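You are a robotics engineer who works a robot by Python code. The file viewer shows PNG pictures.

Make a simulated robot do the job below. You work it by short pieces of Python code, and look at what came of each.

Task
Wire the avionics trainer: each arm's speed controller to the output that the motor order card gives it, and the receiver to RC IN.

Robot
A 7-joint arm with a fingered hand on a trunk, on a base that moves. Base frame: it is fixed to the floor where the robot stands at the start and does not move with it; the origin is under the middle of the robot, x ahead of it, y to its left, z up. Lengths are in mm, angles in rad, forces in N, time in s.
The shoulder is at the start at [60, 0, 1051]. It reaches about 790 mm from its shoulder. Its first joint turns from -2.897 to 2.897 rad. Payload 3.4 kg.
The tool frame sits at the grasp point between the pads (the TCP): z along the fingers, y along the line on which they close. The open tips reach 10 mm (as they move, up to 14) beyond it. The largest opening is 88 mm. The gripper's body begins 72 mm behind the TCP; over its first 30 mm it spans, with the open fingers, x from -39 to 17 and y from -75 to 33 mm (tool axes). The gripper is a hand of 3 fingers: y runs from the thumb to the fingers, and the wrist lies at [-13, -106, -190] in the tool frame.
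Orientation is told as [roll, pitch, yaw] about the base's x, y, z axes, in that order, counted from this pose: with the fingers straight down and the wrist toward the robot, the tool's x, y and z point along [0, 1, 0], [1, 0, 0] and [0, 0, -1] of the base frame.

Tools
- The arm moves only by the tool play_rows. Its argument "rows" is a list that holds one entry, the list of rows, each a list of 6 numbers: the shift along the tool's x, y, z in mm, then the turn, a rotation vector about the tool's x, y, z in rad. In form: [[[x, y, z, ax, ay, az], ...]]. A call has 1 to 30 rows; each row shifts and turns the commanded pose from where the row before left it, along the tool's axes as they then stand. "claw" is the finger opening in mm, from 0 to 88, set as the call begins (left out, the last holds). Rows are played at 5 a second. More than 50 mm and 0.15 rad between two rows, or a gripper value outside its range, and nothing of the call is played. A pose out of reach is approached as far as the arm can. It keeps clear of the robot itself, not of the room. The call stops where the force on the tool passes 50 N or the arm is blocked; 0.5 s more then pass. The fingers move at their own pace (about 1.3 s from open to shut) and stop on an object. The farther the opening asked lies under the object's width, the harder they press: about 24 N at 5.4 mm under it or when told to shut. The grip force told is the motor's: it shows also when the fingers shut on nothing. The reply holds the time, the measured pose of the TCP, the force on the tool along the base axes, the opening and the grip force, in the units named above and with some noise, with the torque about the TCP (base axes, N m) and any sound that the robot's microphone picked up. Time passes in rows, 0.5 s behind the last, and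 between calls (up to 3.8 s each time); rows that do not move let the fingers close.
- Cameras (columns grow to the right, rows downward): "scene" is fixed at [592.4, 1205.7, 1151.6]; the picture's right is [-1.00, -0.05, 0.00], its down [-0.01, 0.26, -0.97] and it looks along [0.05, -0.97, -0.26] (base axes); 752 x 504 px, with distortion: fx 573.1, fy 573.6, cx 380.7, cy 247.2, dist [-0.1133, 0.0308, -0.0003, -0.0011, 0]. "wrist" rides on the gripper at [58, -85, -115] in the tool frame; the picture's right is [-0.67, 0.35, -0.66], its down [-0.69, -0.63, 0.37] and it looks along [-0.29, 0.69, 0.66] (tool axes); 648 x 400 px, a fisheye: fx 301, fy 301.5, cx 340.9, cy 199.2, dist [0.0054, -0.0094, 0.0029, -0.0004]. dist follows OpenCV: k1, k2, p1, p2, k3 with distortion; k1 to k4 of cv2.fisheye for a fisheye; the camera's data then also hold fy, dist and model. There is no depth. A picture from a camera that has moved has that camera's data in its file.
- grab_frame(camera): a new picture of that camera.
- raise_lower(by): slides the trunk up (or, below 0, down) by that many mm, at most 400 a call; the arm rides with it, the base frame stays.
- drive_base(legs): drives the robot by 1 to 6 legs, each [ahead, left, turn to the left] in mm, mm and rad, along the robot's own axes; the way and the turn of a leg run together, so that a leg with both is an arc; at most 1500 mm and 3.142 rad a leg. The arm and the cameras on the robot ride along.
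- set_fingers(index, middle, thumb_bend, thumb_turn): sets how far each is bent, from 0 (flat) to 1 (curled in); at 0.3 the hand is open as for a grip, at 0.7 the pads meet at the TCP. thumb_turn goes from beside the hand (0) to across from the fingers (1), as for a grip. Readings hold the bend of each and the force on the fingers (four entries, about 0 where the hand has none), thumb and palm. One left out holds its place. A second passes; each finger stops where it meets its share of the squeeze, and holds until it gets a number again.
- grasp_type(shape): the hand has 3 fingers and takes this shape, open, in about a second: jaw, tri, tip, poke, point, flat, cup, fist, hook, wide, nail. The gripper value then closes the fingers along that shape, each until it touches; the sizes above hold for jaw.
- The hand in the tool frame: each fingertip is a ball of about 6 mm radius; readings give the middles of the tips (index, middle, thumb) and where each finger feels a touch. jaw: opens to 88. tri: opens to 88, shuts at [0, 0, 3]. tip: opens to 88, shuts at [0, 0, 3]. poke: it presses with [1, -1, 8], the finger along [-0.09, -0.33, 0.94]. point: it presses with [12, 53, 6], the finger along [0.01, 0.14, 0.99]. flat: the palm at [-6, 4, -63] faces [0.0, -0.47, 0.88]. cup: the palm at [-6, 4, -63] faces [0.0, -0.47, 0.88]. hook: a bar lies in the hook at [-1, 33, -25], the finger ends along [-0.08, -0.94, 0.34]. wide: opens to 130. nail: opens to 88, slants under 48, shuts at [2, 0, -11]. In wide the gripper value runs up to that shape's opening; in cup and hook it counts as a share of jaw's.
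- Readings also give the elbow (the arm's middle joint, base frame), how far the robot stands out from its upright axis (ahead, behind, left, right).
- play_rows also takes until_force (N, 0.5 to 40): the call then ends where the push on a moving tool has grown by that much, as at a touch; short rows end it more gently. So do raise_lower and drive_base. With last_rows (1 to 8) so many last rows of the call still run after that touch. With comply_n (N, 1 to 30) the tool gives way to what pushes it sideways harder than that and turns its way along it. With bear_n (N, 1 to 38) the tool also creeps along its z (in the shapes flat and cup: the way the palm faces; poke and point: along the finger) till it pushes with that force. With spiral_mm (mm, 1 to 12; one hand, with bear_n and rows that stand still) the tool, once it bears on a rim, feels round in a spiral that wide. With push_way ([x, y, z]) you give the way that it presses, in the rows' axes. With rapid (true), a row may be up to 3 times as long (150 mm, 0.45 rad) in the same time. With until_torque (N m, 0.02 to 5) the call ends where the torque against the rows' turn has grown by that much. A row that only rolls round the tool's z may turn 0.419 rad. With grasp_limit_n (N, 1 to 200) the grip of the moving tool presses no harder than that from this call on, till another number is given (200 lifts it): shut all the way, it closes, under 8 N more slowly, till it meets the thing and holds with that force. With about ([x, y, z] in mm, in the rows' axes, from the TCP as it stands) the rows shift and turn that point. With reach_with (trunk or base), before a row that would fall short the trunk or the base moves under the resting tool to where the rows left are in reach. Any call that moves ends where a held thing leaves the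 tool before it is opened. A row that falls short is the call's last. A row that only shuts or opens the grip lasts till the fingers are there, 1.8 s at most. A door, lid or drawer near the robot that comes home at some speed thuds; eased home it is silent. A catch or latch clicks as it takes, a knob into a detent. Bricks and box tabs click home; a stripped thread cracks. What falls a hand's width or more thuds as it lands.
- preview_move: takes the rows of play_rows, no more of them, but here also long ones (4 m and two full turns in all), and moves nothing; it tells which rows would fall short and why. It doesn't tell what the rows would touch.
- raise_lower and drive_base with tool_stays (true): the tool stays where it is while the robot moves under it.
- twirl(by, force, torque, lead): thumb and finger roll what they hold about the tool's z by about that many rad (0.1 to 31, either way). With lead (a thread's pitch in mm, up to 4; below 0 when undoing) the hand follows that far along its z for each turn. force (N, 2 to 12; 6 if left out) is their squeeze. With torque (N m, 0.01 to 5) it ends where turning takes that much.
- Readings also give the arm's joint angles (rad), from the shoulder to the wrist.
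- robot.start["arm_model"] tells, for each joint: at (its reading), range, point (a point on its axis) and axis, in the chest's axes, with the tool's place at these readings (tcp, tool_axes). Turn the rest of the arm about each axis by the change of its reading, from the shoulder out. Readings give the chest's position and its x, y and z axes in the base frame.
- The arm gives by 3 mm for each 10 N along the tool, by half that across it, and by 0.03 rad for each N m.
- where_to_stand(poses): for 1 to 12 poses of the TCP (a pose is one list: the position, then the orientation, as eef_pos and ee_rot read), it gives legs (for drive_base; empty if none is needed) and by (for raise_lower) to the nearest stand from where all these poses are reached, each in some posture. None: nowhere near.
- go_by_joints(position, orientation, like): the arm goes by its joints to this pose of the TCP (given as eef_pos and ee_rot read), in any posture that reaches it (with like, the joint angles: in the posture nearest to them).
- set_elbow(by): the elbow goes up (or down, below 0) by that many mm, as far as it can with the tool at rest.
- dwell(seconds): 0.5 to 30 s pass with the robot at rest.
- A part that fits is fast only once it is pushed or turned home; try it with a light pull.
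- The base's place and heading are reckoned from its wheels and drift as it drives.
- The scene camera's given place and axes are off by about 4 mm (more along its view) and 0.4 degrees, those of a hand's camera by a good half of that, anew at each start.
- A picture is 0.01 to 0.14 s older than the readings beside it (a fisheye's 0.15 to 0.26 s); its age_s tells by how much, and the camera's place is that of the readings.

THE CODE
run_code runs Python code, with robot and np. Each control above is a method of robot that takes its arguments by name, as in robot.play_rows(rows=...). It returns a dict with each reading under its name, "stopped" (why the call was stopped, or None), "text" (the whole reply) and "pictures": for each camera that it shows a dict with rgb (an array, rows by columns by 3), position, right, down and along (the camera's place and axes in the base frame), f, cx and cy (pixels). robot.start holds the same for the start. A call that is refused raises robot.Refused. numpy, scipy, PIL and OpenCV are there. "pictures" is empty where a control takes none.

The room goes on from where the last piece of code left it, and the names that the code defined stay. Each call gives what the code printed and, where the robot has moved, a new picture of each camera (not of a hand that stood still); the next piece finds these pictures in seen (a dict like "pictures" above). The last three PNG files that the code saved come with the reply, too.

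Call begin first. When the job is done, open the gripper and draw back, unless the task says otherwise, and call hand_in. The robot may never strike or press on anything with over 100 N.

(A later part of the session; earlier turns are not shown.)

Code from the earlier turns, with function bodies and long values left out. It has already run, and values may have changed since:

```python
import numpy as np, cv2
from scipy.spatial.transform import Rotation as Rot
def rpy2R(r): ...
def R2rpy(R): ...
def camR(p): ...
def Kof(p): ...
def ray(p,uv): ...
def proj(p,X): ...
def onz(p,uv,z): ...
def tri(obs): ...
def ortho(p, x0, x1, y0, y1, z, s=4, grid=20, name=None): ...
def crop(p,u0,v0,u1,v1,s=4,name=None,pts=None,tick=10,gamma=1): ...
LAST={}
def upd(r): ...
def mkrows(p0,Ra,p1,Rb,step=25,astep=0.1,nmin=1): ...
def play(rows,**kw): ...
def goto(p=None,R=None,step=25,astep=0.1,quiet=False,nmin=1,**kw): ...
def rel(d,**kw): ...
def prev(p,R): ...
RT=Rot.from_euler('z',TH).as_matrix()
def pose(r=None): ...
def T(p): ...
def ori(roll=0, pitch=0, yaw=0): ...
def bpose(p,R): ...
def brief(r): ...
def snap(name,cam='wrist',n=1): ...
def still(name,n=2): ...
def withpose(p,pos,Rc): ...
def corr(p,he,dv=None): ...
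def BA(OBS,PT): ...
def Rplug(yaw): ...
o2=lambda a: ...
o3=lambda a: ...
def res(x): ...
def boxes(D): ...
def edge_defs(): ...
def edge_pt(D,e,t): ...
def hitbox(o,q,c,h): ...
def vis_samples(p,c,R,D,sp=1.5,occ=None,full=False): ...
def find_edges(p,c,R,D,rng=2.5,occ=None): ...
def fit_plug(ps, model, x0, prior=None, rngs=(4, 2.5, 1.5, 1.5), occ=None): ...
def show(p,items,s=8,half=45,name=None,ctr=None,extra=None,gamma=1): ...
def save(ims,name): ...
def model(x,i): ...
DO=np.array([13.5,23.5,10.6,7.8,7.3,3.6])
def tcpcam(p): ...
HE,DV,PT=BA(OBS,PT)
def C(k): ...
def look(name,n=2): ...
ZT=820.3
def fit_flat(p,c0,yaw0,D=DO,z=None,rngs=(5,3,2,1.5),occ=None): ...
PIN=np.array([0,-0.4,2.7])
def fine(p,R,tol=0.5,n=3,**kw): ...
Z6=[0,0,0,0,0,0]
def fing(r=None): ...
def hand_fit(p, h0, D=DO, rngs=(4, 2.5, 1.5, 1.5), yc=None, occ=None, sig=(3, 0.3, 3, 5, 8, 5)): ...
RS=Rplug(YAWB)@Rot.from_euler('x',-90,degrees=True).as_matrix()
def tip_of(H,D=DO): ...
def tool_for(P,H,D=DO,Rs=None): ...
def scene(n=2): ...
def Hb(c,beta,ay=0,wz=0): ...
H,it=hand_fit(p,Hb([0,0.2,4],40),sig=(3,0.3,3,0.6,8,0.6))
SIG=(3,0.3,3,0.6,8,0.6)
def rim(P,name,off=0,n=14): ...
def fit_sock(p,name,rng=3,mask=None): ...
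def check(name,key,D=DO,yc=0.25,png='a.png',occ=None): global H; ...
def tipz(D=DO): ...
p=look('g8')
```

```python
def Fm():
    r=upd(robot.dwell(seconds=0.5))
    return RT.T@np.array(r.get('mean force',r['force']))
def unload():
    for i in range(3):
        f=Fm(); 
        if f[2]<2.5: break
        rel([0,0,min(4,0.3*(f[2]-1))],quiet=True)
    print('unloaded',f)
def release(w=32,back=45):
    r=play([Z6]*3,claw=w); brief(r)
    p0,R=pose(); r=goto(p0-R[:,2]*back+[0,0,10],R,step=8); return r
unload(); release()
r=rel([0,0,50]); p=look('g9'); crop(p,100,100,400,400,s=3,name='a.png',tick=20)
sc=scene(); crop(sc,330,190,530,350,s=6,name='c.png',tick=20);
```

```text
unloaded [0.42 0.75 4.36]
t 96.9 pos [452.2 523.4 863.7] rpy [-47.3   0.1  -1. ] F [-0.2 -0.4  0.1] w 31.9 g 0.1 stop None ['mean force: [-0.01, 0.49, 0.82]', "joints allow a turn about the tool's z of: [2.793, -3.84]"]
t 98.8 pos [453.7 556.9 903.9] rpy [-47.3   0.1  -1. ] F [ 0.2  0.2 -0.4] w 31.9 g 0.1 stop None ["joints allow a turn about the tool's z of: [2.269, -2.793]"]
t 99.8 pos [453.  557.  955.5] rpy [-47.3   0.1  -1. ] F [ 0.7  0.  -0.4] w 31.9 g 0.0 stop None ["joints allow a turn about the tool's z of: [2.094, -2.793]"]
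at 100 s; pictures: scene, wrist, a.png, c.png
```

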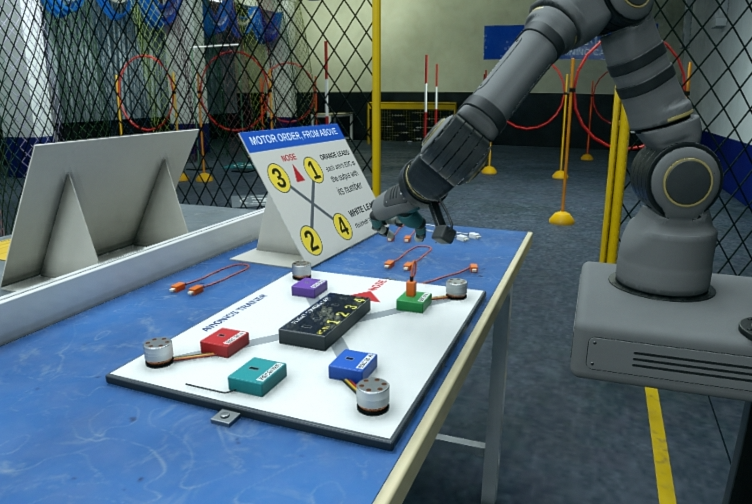

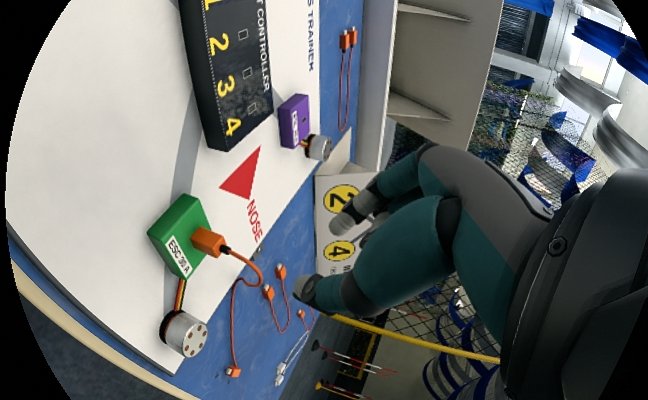

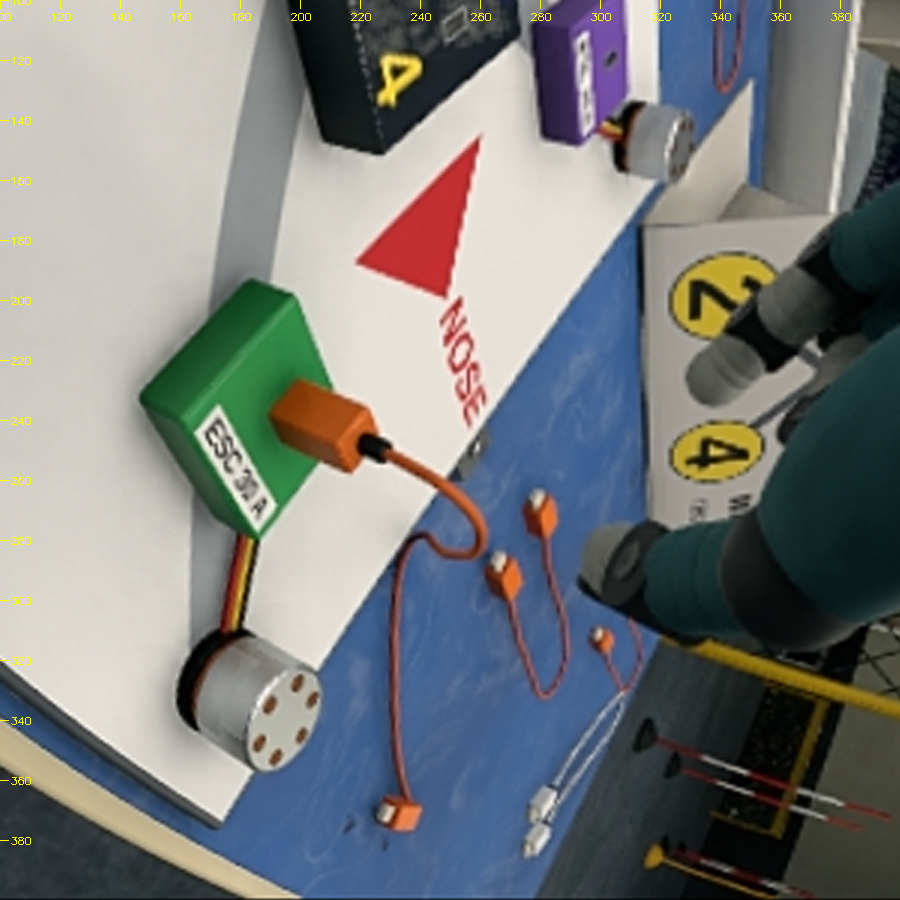

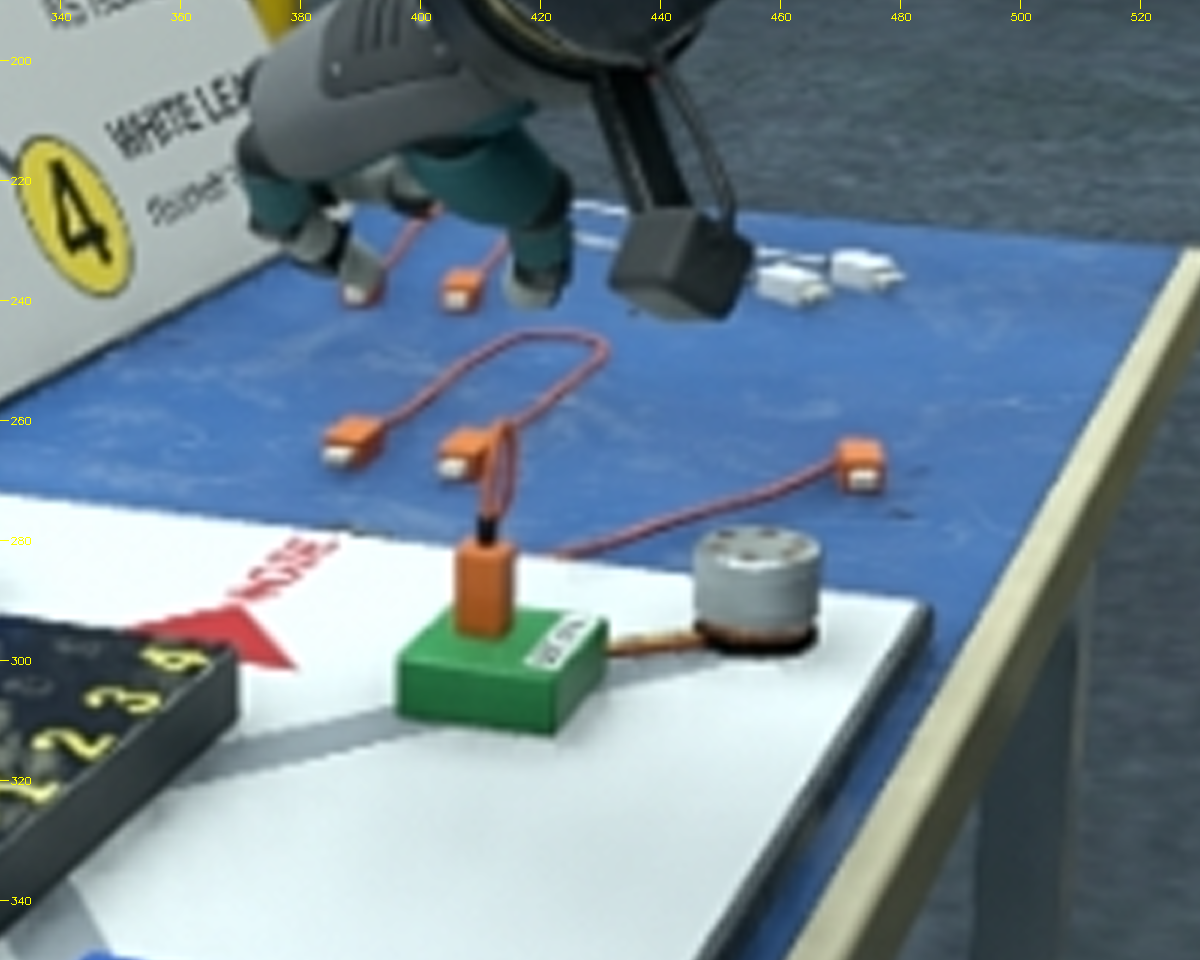

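```python
ROLL=54
def prelook(c,yaw,key,D=DO,z=None,roll=None,png='a.png',w=30):
    Rg=ori(ROLL if roll is None else roll,0,yaw); z=ZT+5.4 if z is None else z
    pl=np.r_[c[:2],z]+Rplug(yaw)@[-26,-22,44]
    r=goto(pl,Rg,step=20,claw=w); p=look(key)
    x,q,it=fit_flat(p,c,yaw,D=D,z=z); print('plug',x,q)
    show(p,[it],name=png); return x
r=goto([500,420,990],ori(0,0,0),step=30,claw=30)
r=goto([540,270,930],ori(ROLL,0,0),step=30)
x=prelook([569,292],-1.5,'p6')
```

```text
t 102.7 pos [500.5 419.8 989.2] rpy [ 0.2 -0.1 -0. ] F [ 1.3  0.2 -0.3] w 31.4 g 0.1 stop None ["joints allow a turn about the tool's z of: [0.0, 0.0]"]
t 106.1 pos [538.5 270.4 929.9] rpy [53.5 -0.1  0.2] F [0.7 0.5 0.3] w 31.4 g 0.0 stop None ["joints allow a turn about the tool's z of: [1.92, -0.873]"]
t 107.4 pos [543.  271.5 870.3] rpy [54.1  0.1 -1.7] F [ 0.1 -0.5  0.1] w 31.4 g 0.0 stop None ["joints allow a turn about the tool's z of: [1.92, -0.698]"]
plug [568.33 292.35  -0.1 ] (84, 0.24)
at 108 s; pictures: scene, wrist, a.png
```

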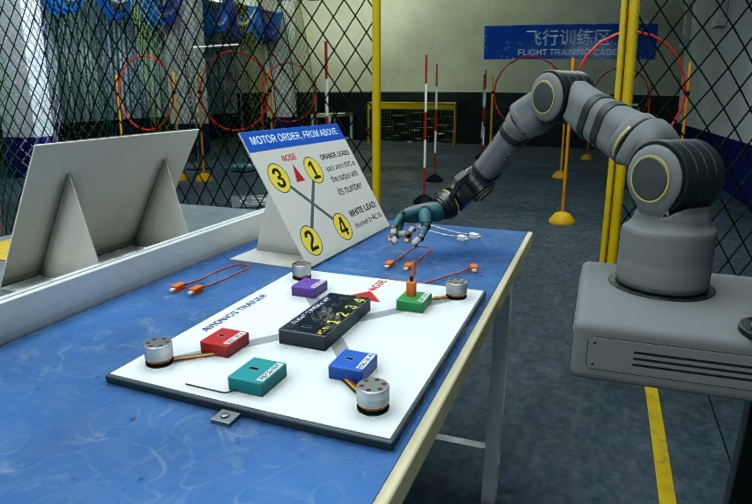

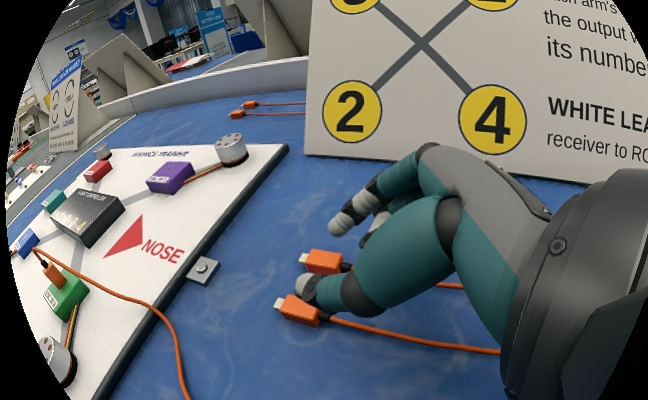

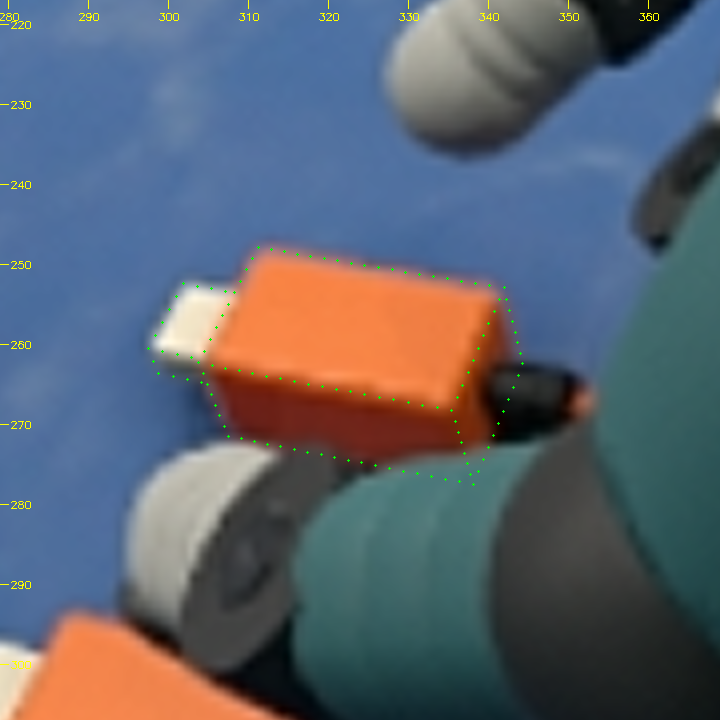

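```python
def ycen():
    v=[]
    t=LAST.get('touch'); 
    if t and t[0] and t[2]: return (t[0][1]+t[2][1])/2
    return None
def pick(x,key,D=DO,zs=None,roll=None,back=2,w=29,lift=48,occ=None):
    global H
    roll=ROLL if roll is None else roll
    zs=ZT if zs is None else zs
    yaw=x[2]; Rg=ori(roll,0,yaw); c=np.array([x[0],x[1],zs+6.2])
    pg=c+Rplug(yaw)@[0,-back,0]-Rg@PIN
    r=goto(pg+[0,0,28],Rg,step=15,claw=w,quiet=True)
    r=fine(pg+[0,0,9],Rg,step=6,n=1,tol=0.7,until_force=3)
    if r['stopped']: return False
    p0=pose()[0]
    r=goto(np.r_[pg[:2],p0[2]-13],Rg,step=1,until_force=2.5,quiet=True); fing()
    if not r['stopped'] or abs(pose()[0][2]-pg[2])>3: print('odd touch height',pose()[0][2]-pg[2]); return False
    r=play([Z6]*3,claw=0); brief(r); fing()
    if r['gripper_width']<5: print('empty'); return False
    p0,R=pose(); H=Hb(R.T@(c-[0,0,0.8]-p0),90-roll)
    r=rel([0,0,lift],step=8); fing()
    p=look(key); H,it=hand_fit(p,H,D=D,yc=0,sig=SIG,occ=occ); show(p,[it],name='a.png')
    return True
pick([568.3,292.35,-1.0],'h1')
```

```text
t 111.3 pos [568.8 287.9 836.8] rpy [53.7 -0.1 -1.2] F [-0.3  0.3 -0.7] w 29.0 g 0.1 stop None ["joints allow a turn about the tool's z of: [1.92, -0.524]"]
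t 114.3 pos [567.8 287.3 828.6] rpy [54.2  0.1 -1.2] F [ 0.3 -1.   1.3] w 29.8 g 0.0 stop stopped in row 13: the force on the tool changed by as much as was asked; the commanded pose now lies on the row's line, as far along as the tool got ['touch: [-, -, [-3.4, -23.7, 10.1]]', "joints allow a turn about the tool's z of: [1.92, -0.524]", "stopped in row 13: the force on the tool changed by as much as was asked; the commanded pose now lies on the row's line, as far along as the tool got"]
tips [[0.3, 20.3, 3.0], [-6.8, -3.2, -40.8], [0.7, -21.2, 2.6]] ff [0.0, 0.0, 0.0, 0.0, 0.9, 0.0] touch [None, None, [-3.4, -23.7, 10.1]] M [0.0, 0.0, -0.01]
t 116.0 pos [568.3 289.5 829.6] rpy [54.2  0.1 -1.2] F [0.9 0.2 0.4] w 8.3 g 10.8 stop None ['mean force: [-0.19, 0.14, 0.5]', 'touch: [[1.3, 7.1, 3.0], -, [-0.2, -6.6, 3.0]]', "joints allow a turn about the tool's z of: [1.92, -0.524]"]
tips [[1.3, 9.4, 3.9], [-6.4, -2.8, -44.9], [-0.2, -11.4, 3.3]] ff [10.5, 0.0, 0.1, 0.0, 11.0, 0.0] touch [[1.3, 7.1, 3.0], None, [-0.2, -6.6, 3.0]] M [-0.01, -0.03, 0.02]
t 117.9 pos [568.4 289.2 876.8] rpy [54.2  0.1 -1.2] F [-0.3  0.7  0.4] w 8.8 g 11.1 stop None ['touch: [[0.6, 7.5, 3.2], -, [-0.1, -6.8, 2.6]]', "joints allow a turn about the tool's z of: [1.92, -0.698]"]
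tips [[0.0, 10.4, 3.0], [-7.3, -2.7, -48.9], [-0.2, -11.4, 3.3]] ff [10.4, 0.1, 0.0, 0.1, 10.5, 0.0] touch [[0.6, 7.5, 3.2], None, [-0.1, -6.8, 2.6]] M [0.01, 0.01, -0.02]
hand fit [ 0.83  0.61 -0.91 -0.06 -0.31  0.04] (57, 0.18) c [-0.69  0.61  3.65] beta 35.7 a_y 0.1 w [-0.  1. -0.] tip [10.43  0.64 19.12]
at 119 s; pictures: scene, wrist, a.png
```

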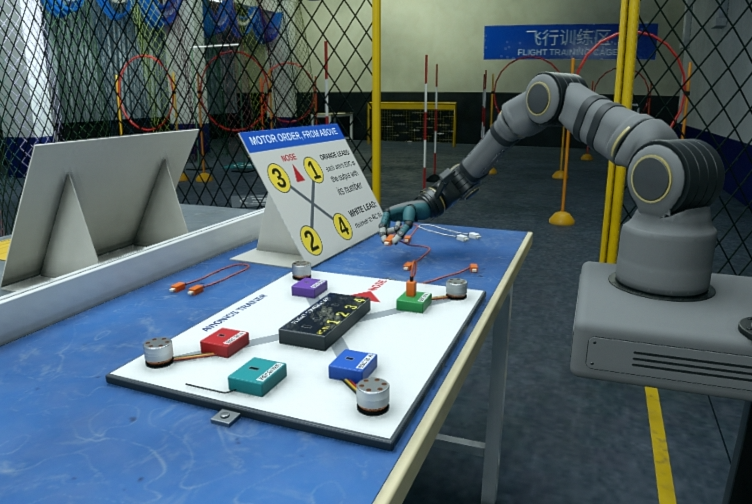

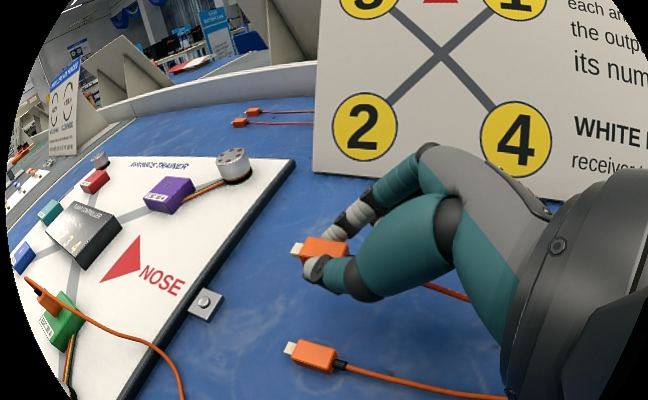

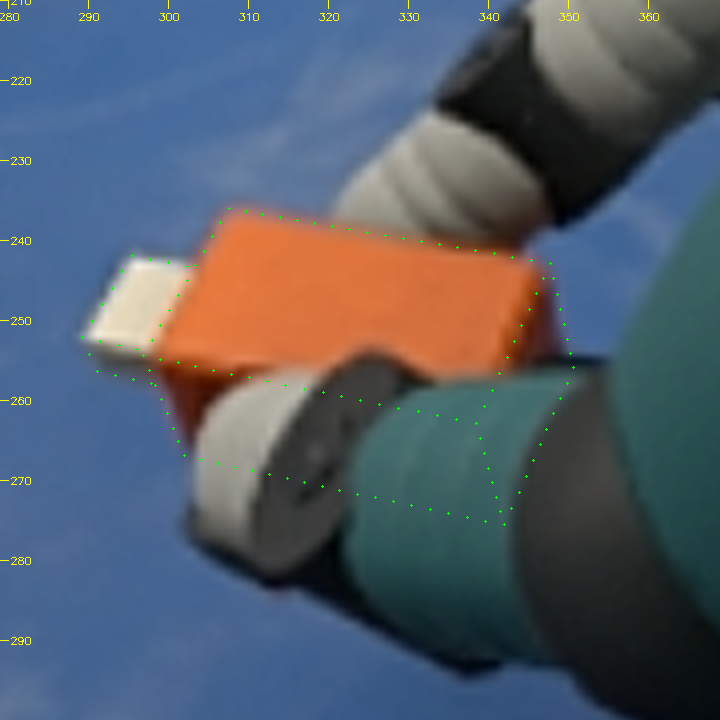

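```python
SIG=(3,0.03,3,0.5,8,0.5)
def check(name,key,D=DO,png='a.png',occ=None,dy=1.0):
    global H
    ys=[]
    for i in range(2):
        upd(robot.dwell(seconds=0.5)); y=ycen()
        if y is not None: ys.append(y)
    snap(key,n=3); p=C(key); yc=(np.mean(ys)+dy) if ys else H[0][1]
    b=np.degrees(np.arctan2(H[1][0,1],H[1][2,1])); c0=H[0]+(yc-H[0][1])*np.array([-.68,1,1.36])
    H,it=hand_fit(p,Hb(c0,b),D=D,yc=yc,sig=SIG,occ=occ)
    S,v=fit_sock(p,name); tip=p['tcp']+p['R']@tip_of(H,D)
    # the picture fixes the socket across the line of sight, the map along it
    d=(PT[name]-p['position'])[:2]; d/=np.linalg.norm(d); e=(S-PT[name])[:2]; S2=PT[name]+np.r_[e-0.7*d*(e@d),0]
    Rp=p['R']@H[1]; err=np.degrees(Rot.from_matrix(Rp@RS.T).as_rotvec())
    print('yc',round(yc,2),'map off',S-PT[name],'score',v,'tip-socket',tip-S2,'rot err',err)
    ctr=(proj(p,S)[0]+proj(p,it[0])[0])/2
    save([show(p,[it],ctr=ctr,half=48,s=8,extra=rim(S,name)),crop(p,int(ctr[0]-48),int(ctr[1]-48),int(ctr[0]-48)+96,int(ctr[1]-48)+96,s=8,gamma=0.7)],png)
    return S2,tip
r=goto([560,380,935],ori(25,0,0),step=15,astep=0.08)
pt_,Rt=tool_for(PT['s4']+[0,0,20],H)
r=goto(pt_+[0,-50,35],Rt,step=15,astep=0.08)
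r=goto(pt_,Rt,step=8)
S,tip=check('s4','h2')
```

```text
t 120.9 pos [560.2 379.9 936.8] rpy [24.9 -0.1  0.3] F [ 0.  -0.7  0.6] w 8.8 g 10.5 stop None ['touch: [[0.3, 6.1, 2.6], -, [1.1, -6.9, 3.7]]', "joints allow a turn about the tool's z of: [2.443, -1.745]"]
t 125.1 pos [541.3 532.8 929.9] rpy [-35.9  -0.1  -1. ] F [ 0.3  0.1 -0.6] w 8.0 g 10.5 stop None ['touch: [[1.9, 6.2, 3.3], -, [1.7, -6.8, 3.4]]', "joints allow a turn about the tool's z of: [2.094, -2.443]"]
t 127.3 pos [541.6 585.2 896.2] rpy [-35.6   0.1  -1. ] F [ 0.1 -0.4 -1.3] w 8.4 g 10.5 stop None ['touch: [[1.4, 6.8, 4.4], -, [1.5, -6.7, 2.8]]', "joints allow a turn about the tool's z of: [1.745, -2.269]"]
hand fit [1.68 0.   0.69 0.02 0.9  0.01] (62, 0.38) c [0.66 1.1  5.  ] beta 36.6 a_y -0.0 w [-0.  1.  0.] tip [12.02  1.1  20.3 ]
yc 1.1 map off [0.5 0.1 0. ] score 59.9 tip-socket [ 0.12  2.08 18.22] rot err [ 1.02  0.05 -0.16]
at 128 s; pictures: scene, wrist, a.png
```

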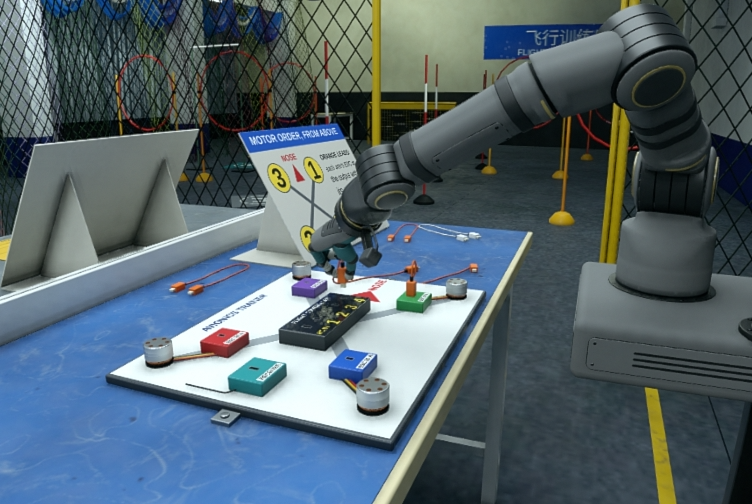

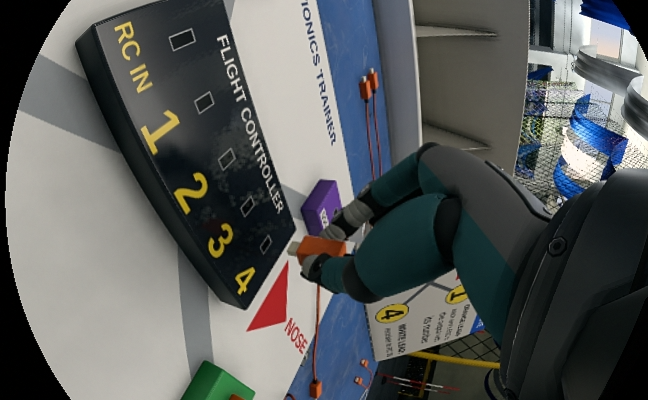

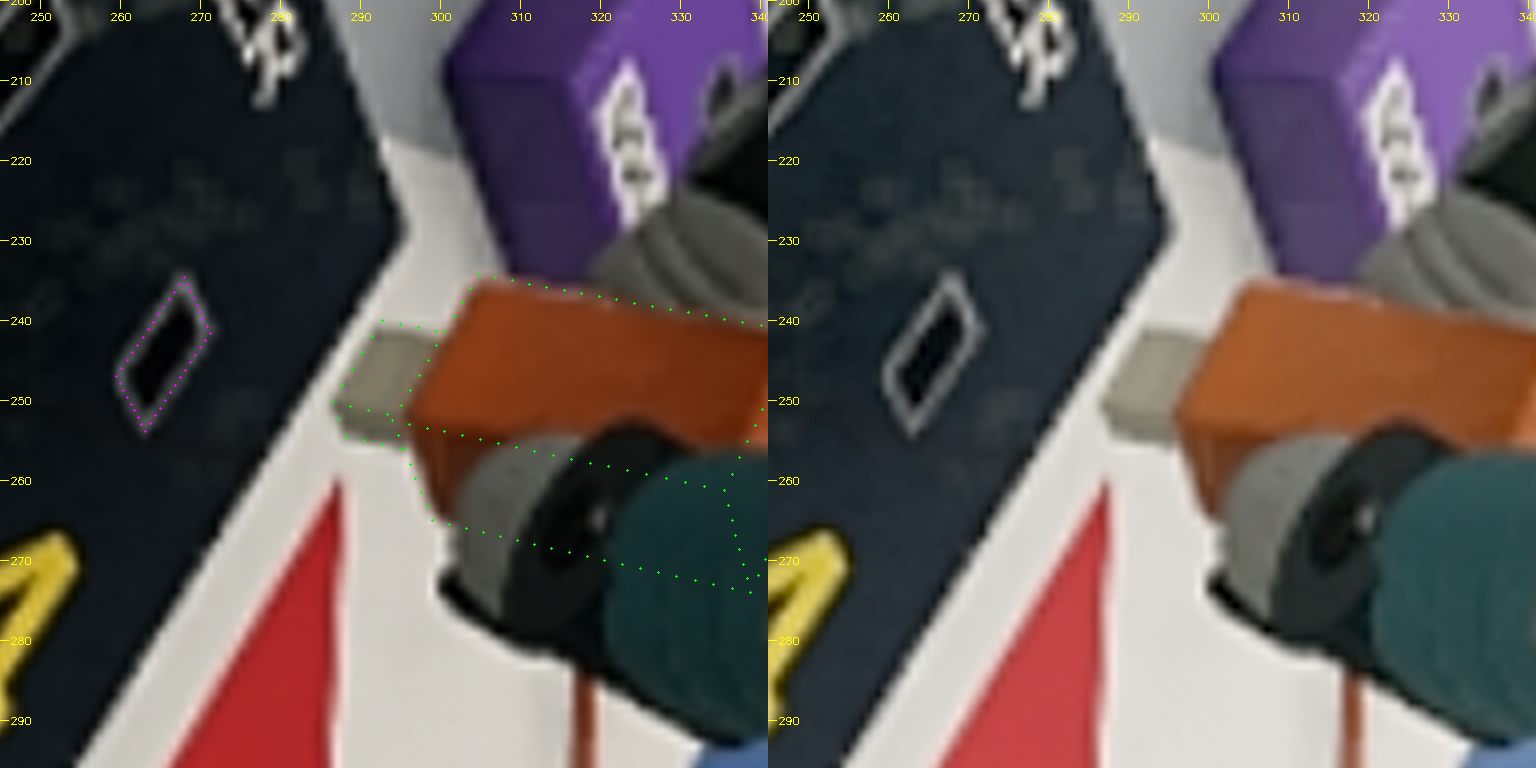

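```python
def adjust(S,tip,h,rot=True,D=DO):
    p0,R=pose(); R1=RS@H[1].T if rot else R
    t=tip_of(H,D); p1=p0+(S+[0,0,h]-tip)+R@t-R1@t
    return goto(p1,R1,step=5,nmin=2,until_force=4)
adjust(S,tip,3.5)
S,tip=check('s4','h3')
```

```text
t 129.6 pos [541.6 583.4 881.6] rpy [-36.6   0.2  -0.5] F [-0.2  0.4  0.2] w 8.4 g 10.9 stop None ['touch: [[2.3, 7.0, 4.5], -, [2.0, -6.9, 3.2]]', "joints allow a turn about the tool's z of: [1.745, -2.269]"]
hand fit [-0.02  0.    0.21  0.01  0.49  0.02] (63, 0.29) c [0.55 1.23 5.38] beta 37.1 a_y 0.0 w [-0.  1.  0.] tip [12.04  1.23 20.58]
yc 1.23 map off [0.  0.7 0. ] score 21.8 tip-socket [ 0.42 -0.32  2.81] rot err [0.48 0.16 0.3 ]
at 131 s; pictures: scene, wrist, a.png
```

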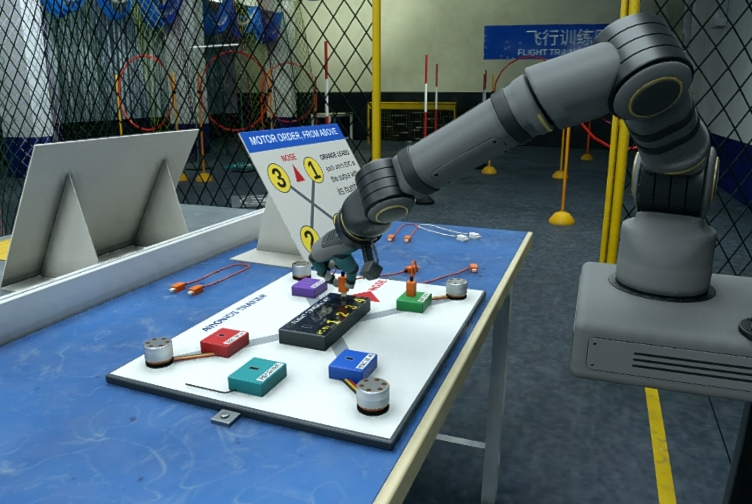

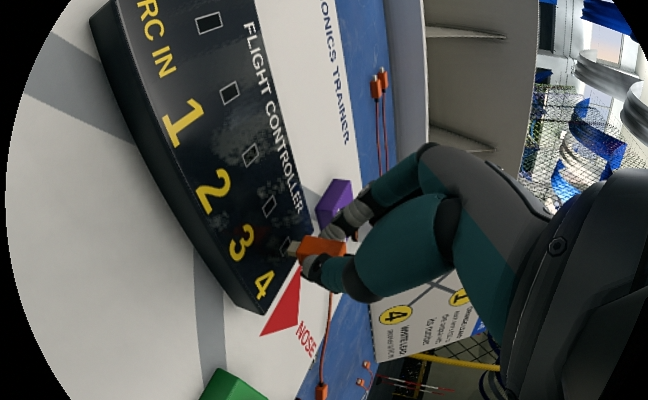

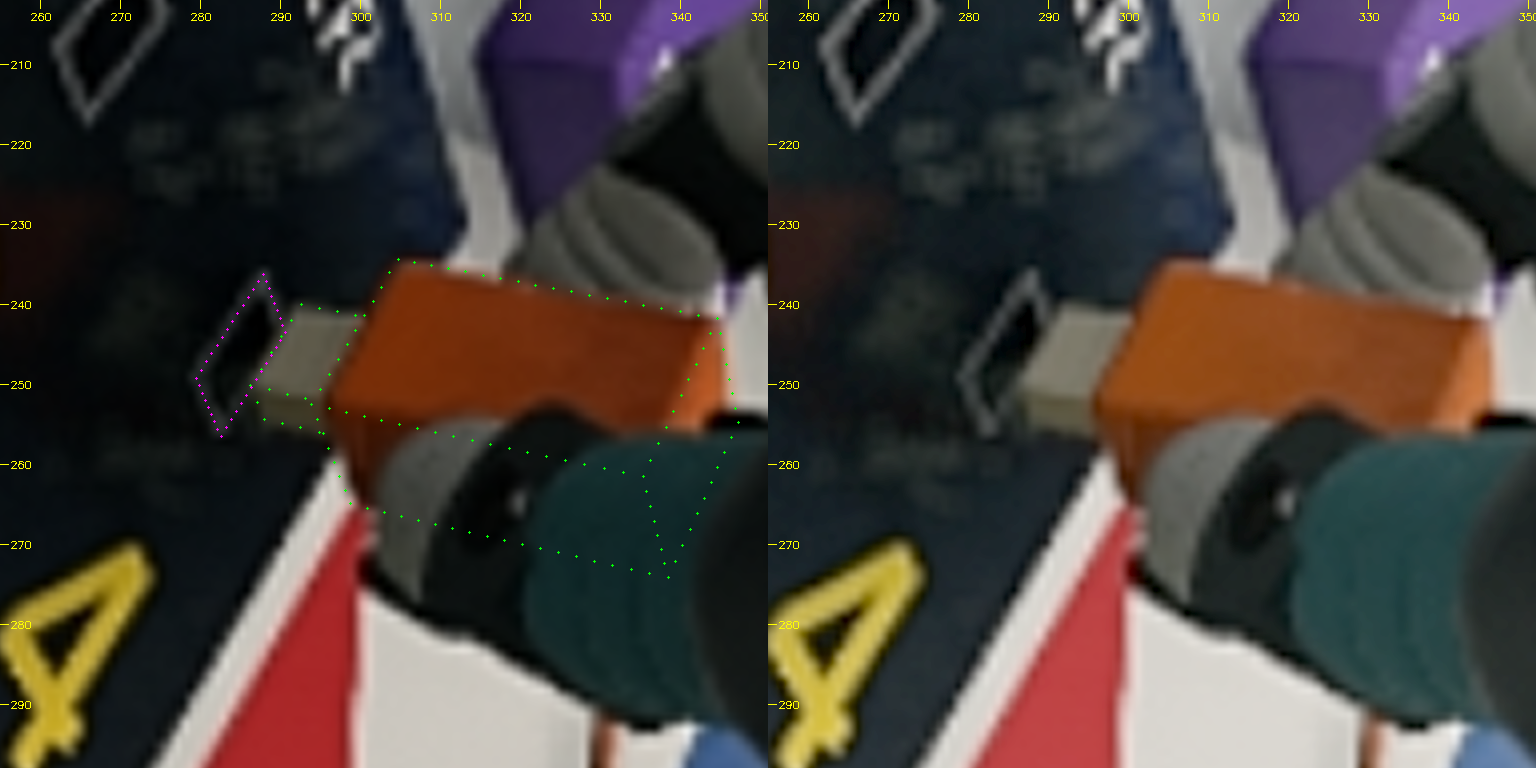

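```python
def view(key,png='a.png'):
    p=look(key); crop(p,260,200,360,300,s=8,gamma=0.7,name=png); return p
r=rel([0,0,-10],step=0.7,until_force=5); fing(); print('tip',tipz()-PT['s4'])
view('h4');
```

```text
t 134.5 pos [540.6 583.5 873.8] rpy [-36.6   0.2  -0.5] F [-0.4 -0.5  3.4] w 8.1 g 24.1 stop stopped in row 15: the force on the tool changed by as much as was asked; the commanded pose now lies on the row's line, as far along as the tool got ['touch: [[1.0, 6.6, 2.9], -, [1.9, -6.4, 2.2]]', "joints allow a turn about the tool's z of: [1.745, -2.269]", "stopped in row 15: the force on the tool changed by as much as was asked; the commanded pose now lies on the row's line, as far along as the tool got"]
tips [[0.7, 9.6, 3.3], [-7.3, -2.7, -48.9], [3.7, -10.1, 1.8]] ff [23.1, 0.0, 0.0, 0.0, 22.9, 0.1] touch [[1.0, 6.6, 2.9], None, [1.9, -6.4, 2.2]] M [-0.02, -0.01, 0.02]
tip [-0.43  0.13 -4.49]
at 135 s; pictures: scene, wrist, a.png
```

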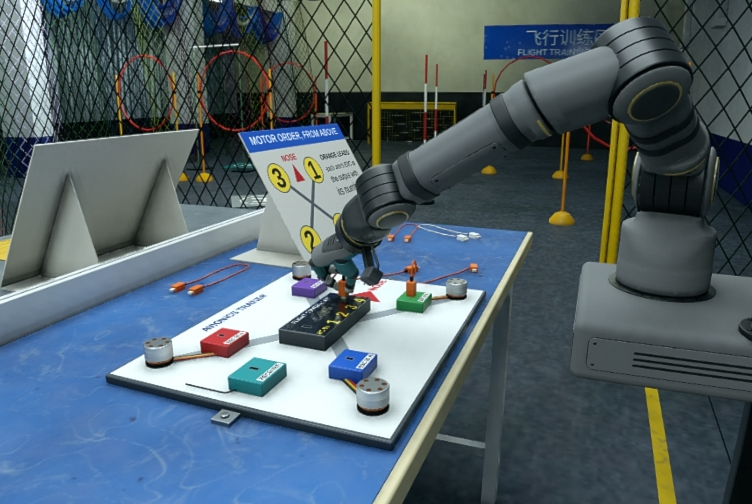

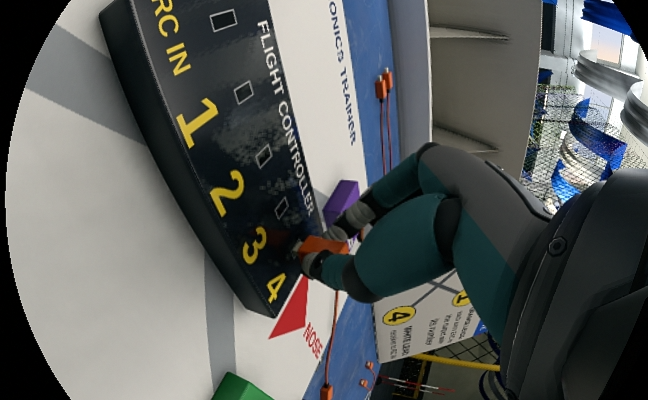

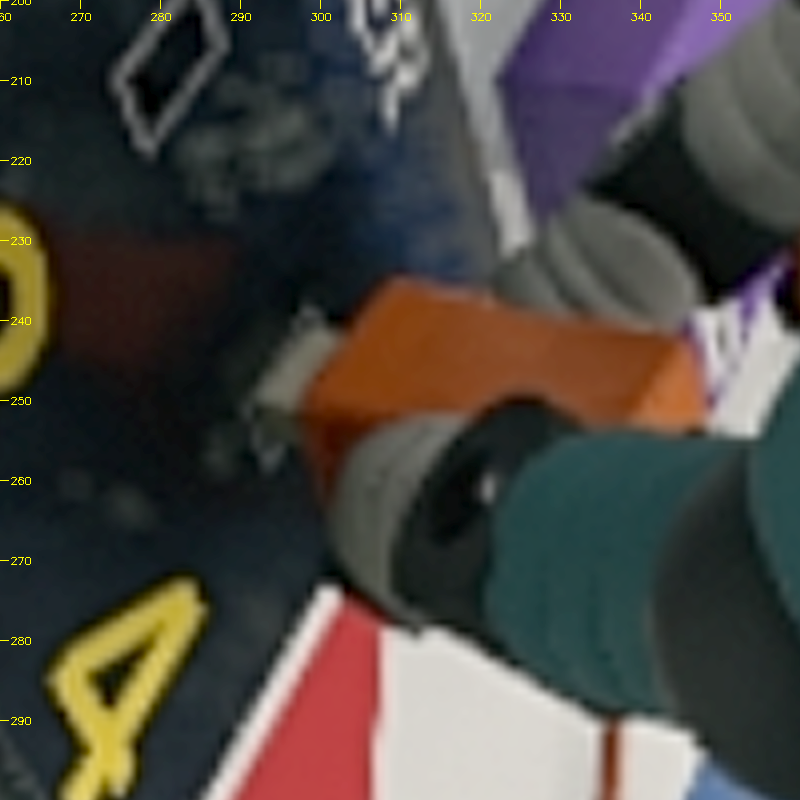

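```python
p=C('h4'); H2,it=hand_fit(p,H,sig=(3,0.3,3,20,20,20),rngs=(4,3,2.5,1.5,1.5)); im=show(p,[it],gamma=0.7)
print(np.degrees(Rot.from_matrix(p['R']@H2[1]@RS.T).as_rotvec()))
sc=scene(3)
save([im,show(sc,[it],half=22.5,s=16,extra=rim(PT['s4'],'s4'))],'a.png'); fing(); brief(LAST)
```

```text
hand fit [-0.37  0.   -1.95 -0.2  -7.3   8.79] (49, 0.2) c [0.18 1.23 3.44] beta 29.5 a_y 5.0 w [-0.15  0.99 -0.01] tip [ 9.51  2.89 19.96]
[-6.9  -5.18 -6.61]
tips [[0.7, 9.6, 3.3], [-7.3, -2.7, -48.9], [2.4, -10.1, 2.1]] ff [23.3, 0.0, 0.0, 0.0, 22.7, 0.0] touch [[1.3, 6.9, 3.0], None, [2.2, -6.9, 2.4]] M [-0.03, -0.02, 0.0]
t 135.1 pos [540.6 583.5 873.8] rpy [-36.6   0.2  -0.5] F [ 0.3 -0.2  2.7] w 8.0 g 24.1 stop None ['mean force: [-0.26, -0.45, 1.97]', 'touch: [[1.3, 6.9, 3.0], -, [2.2, -6.9, 2.4]]']
at 135 s; pictures: a.png
```

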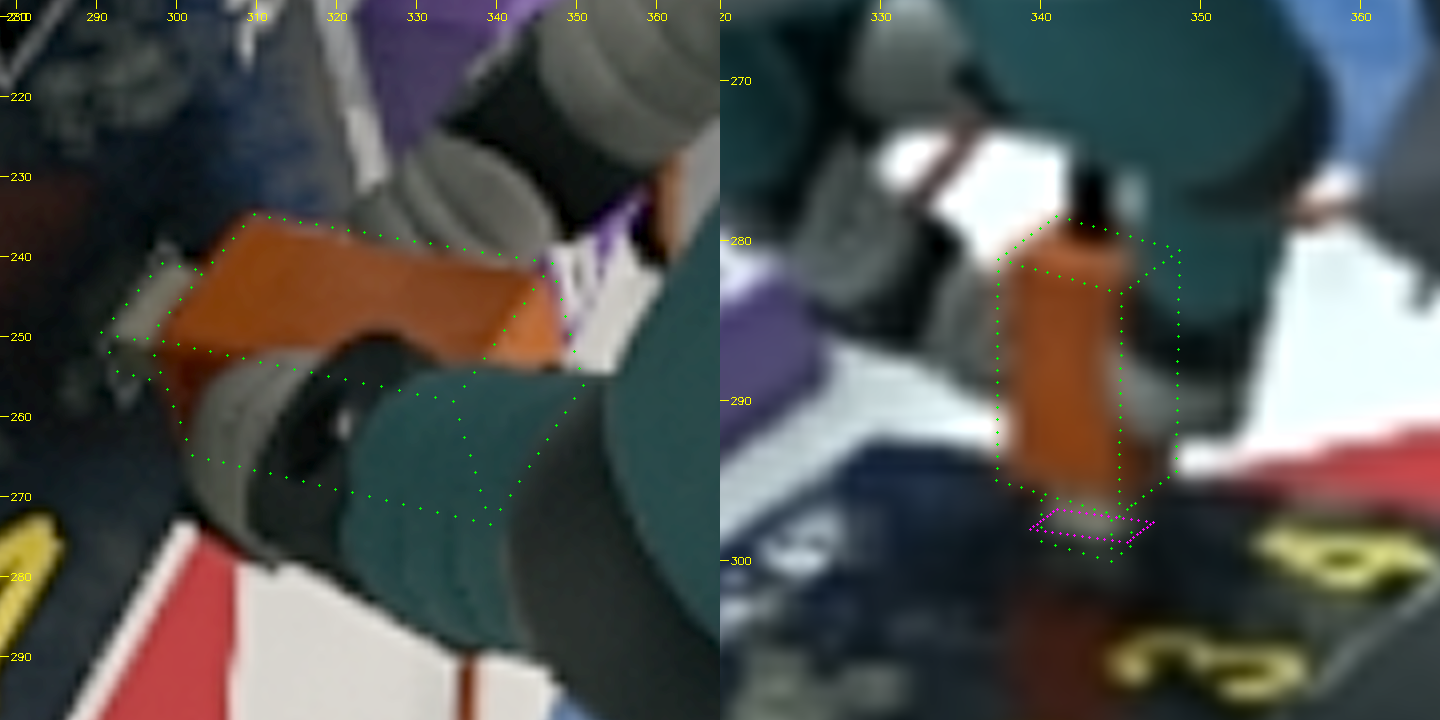

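```python
def yaw_about(P,deg,dz=0,**kw):
    p0,R=pose(); Q=Rplug(deg); return goto(P+Q@(p0-P)+[0,0,dz],Q@R,nmin=3,**kw)
yaw_about(PT['s4'],4)
r=rel([0,0,-10],step=0.6,until_force=13); fing(); print('tip',tipz()-PT['s4'])
view('h5');
```

```text
t 136.2 pos [541.3 582.5 875.5] rpy [-36.7   0.1   3.3] F [4.4 0.5 3.1] w 8.8 g 20.6 stop None ['touch: [[4.9, 6.4, 4.9], -, [0.8, -6.7, 2.0]]', "joints allow a turn about the tool's z of: [1.92, -2.443]"]
t 139.7 pos [540.6 583.  873.6] rpy [-36.8   0.2   3.3] F [-0.8  0.5  5.1] w 8.7 g 24.1 stop stopped in row 14: the force on the tool changed by as much as was asked; the commanded pose now lies on the row's line, as far along as the tool got ['touch: [[1.6, 7.7, 3.1], -, [-0.6, -7.4, 2.6]]', "joints allow a turn about the tool's z of: [1.92, -2.443]", "stopped in row 14: the force on the tool changed by as much as was asked; the commanded pose now lies on the row's line, as far along as the tool got"]
tips [[0.6, 9.3, 2.9], [-6.9, -0.5, -48.8], [-0.3, -10.6, 2.3]] ff [23.4, 0.1, 0.0, 0.1, 24.7, 0.1] touch [[1.6, 7.7, 3.1], None, [-0.6, -7.4, 2.6]] M [-0.01, 0.02, 0.0]
tip [-0.22 -0.36 -4.68]
at 140 s; pictures: scene, wrist, a.png
```

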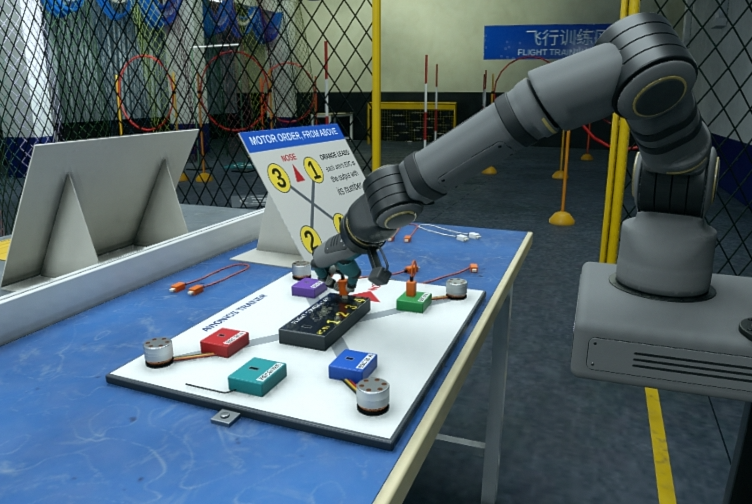

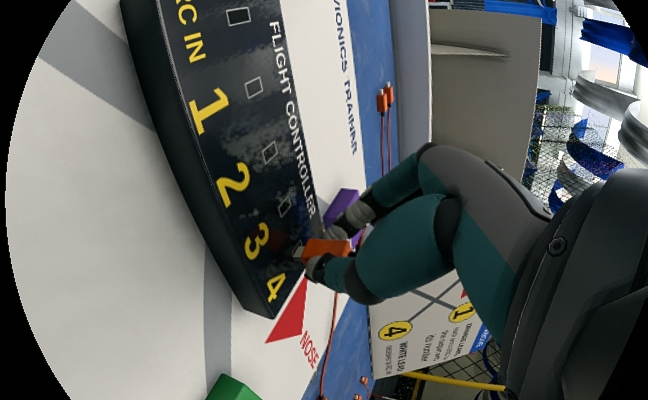

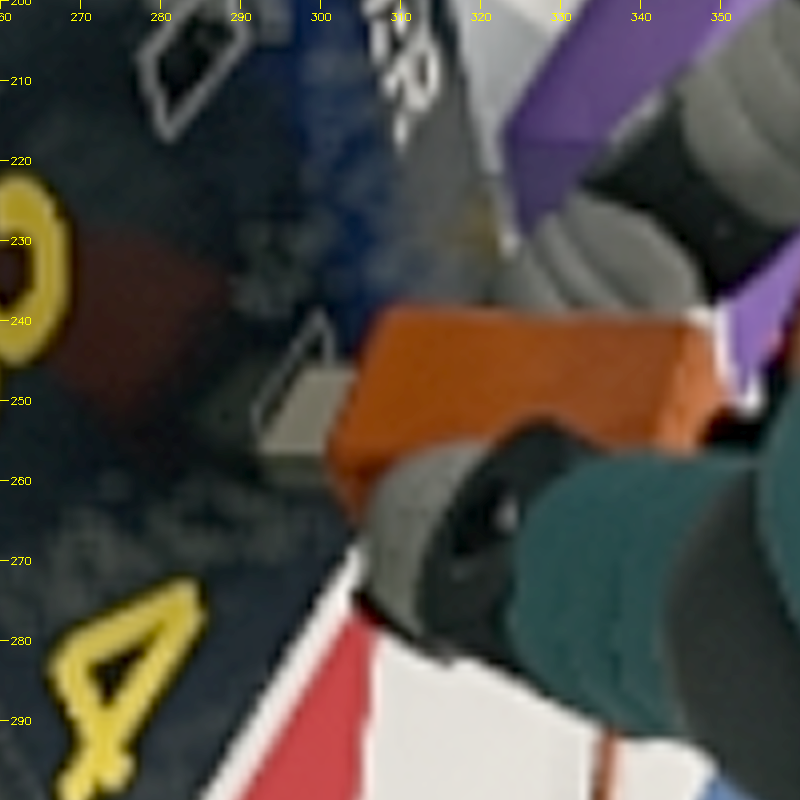

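```python
r=rel([0,0,10],step=3); fing()
p=look('h6',n=3)
H2,it=hand_fit(p,Hb([-2,0.5,2.5],25),sig=(3,0.1,3,3,20,3),rngs=(5,4,3,2.5,1.5,1.5)); im=show(p,[it],gamma=0.7,extra=rim(PT['s4'],'s4'))
print(np.degrees(Rot.from_matrix(p['R']@H2[1]@RS.T).as_rotvec()))
sc=scene(3)
save([im,show(sc,[it],half=22.5,s=16,extra=rim(PT['s4'],'s4'))],'a.png'); fing(); brief(LAST)
```

```text
t 141.5 pos [541.2 581.8 881.5] rpy [-36.7   0.2   3.3] F [-0.3  0.1 -0.5] w 8.3 g 10.8 stop None ['touch: [[0.7, 7.5, 2.5], -, [4.3, -6.8, 3.0]]', "joints allow a turn about the tool's z of: [1.92, -2.443]"]
tips [[0.5, 9.7, 3.1], [-6.3, -0.9, -50.4], [4.8, -10.7, 3.1]] ff [10.2, 0.0, 0.1, 0.0, 10.2, 0.0] touch [[0.7, 7.5, 2.5], None, [4.3, -6.8, 3.0]] M [-0.02, 0.02, -0.01]
hand fit [  0.86   0.    -0.06 -11.49   5.1    1.12] (28, 0.31) c [-1.14  0.5   2.44] beta 30.5 a_y 10.6 w [-0.03  0.98 -0.2 ] tip [ 8.37  4.04 18.56]
[ -6.36 -10.36   9.1 ]
tips [[0.5, 9.7, 3.1], [-7.0, -1.3, -49.2], [3.3, -10.6, 2.9]] ff [10.2, 0.0, 0.1, 0.0, 10.3, 0.0] touch [[1.3, 7.5, 3.9], None, [3.4, -7.0, 3.3]] M [0.02, -0.01, 0.01]
t 142.1 pos [541.2 581.7 881.6] rpy [-36.7   0.2   3.3] F [-0.5  0.2 -0.4] w 8.3 g 10.6 stop None ['mean force: [-0.28, -0.28, 0.51]', 'touch: [[1.3, 7.5, 3.9], -, [3.4, -7.0, 3.3]]']
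at 142 s; pictures: scene, wrist, a.png
```

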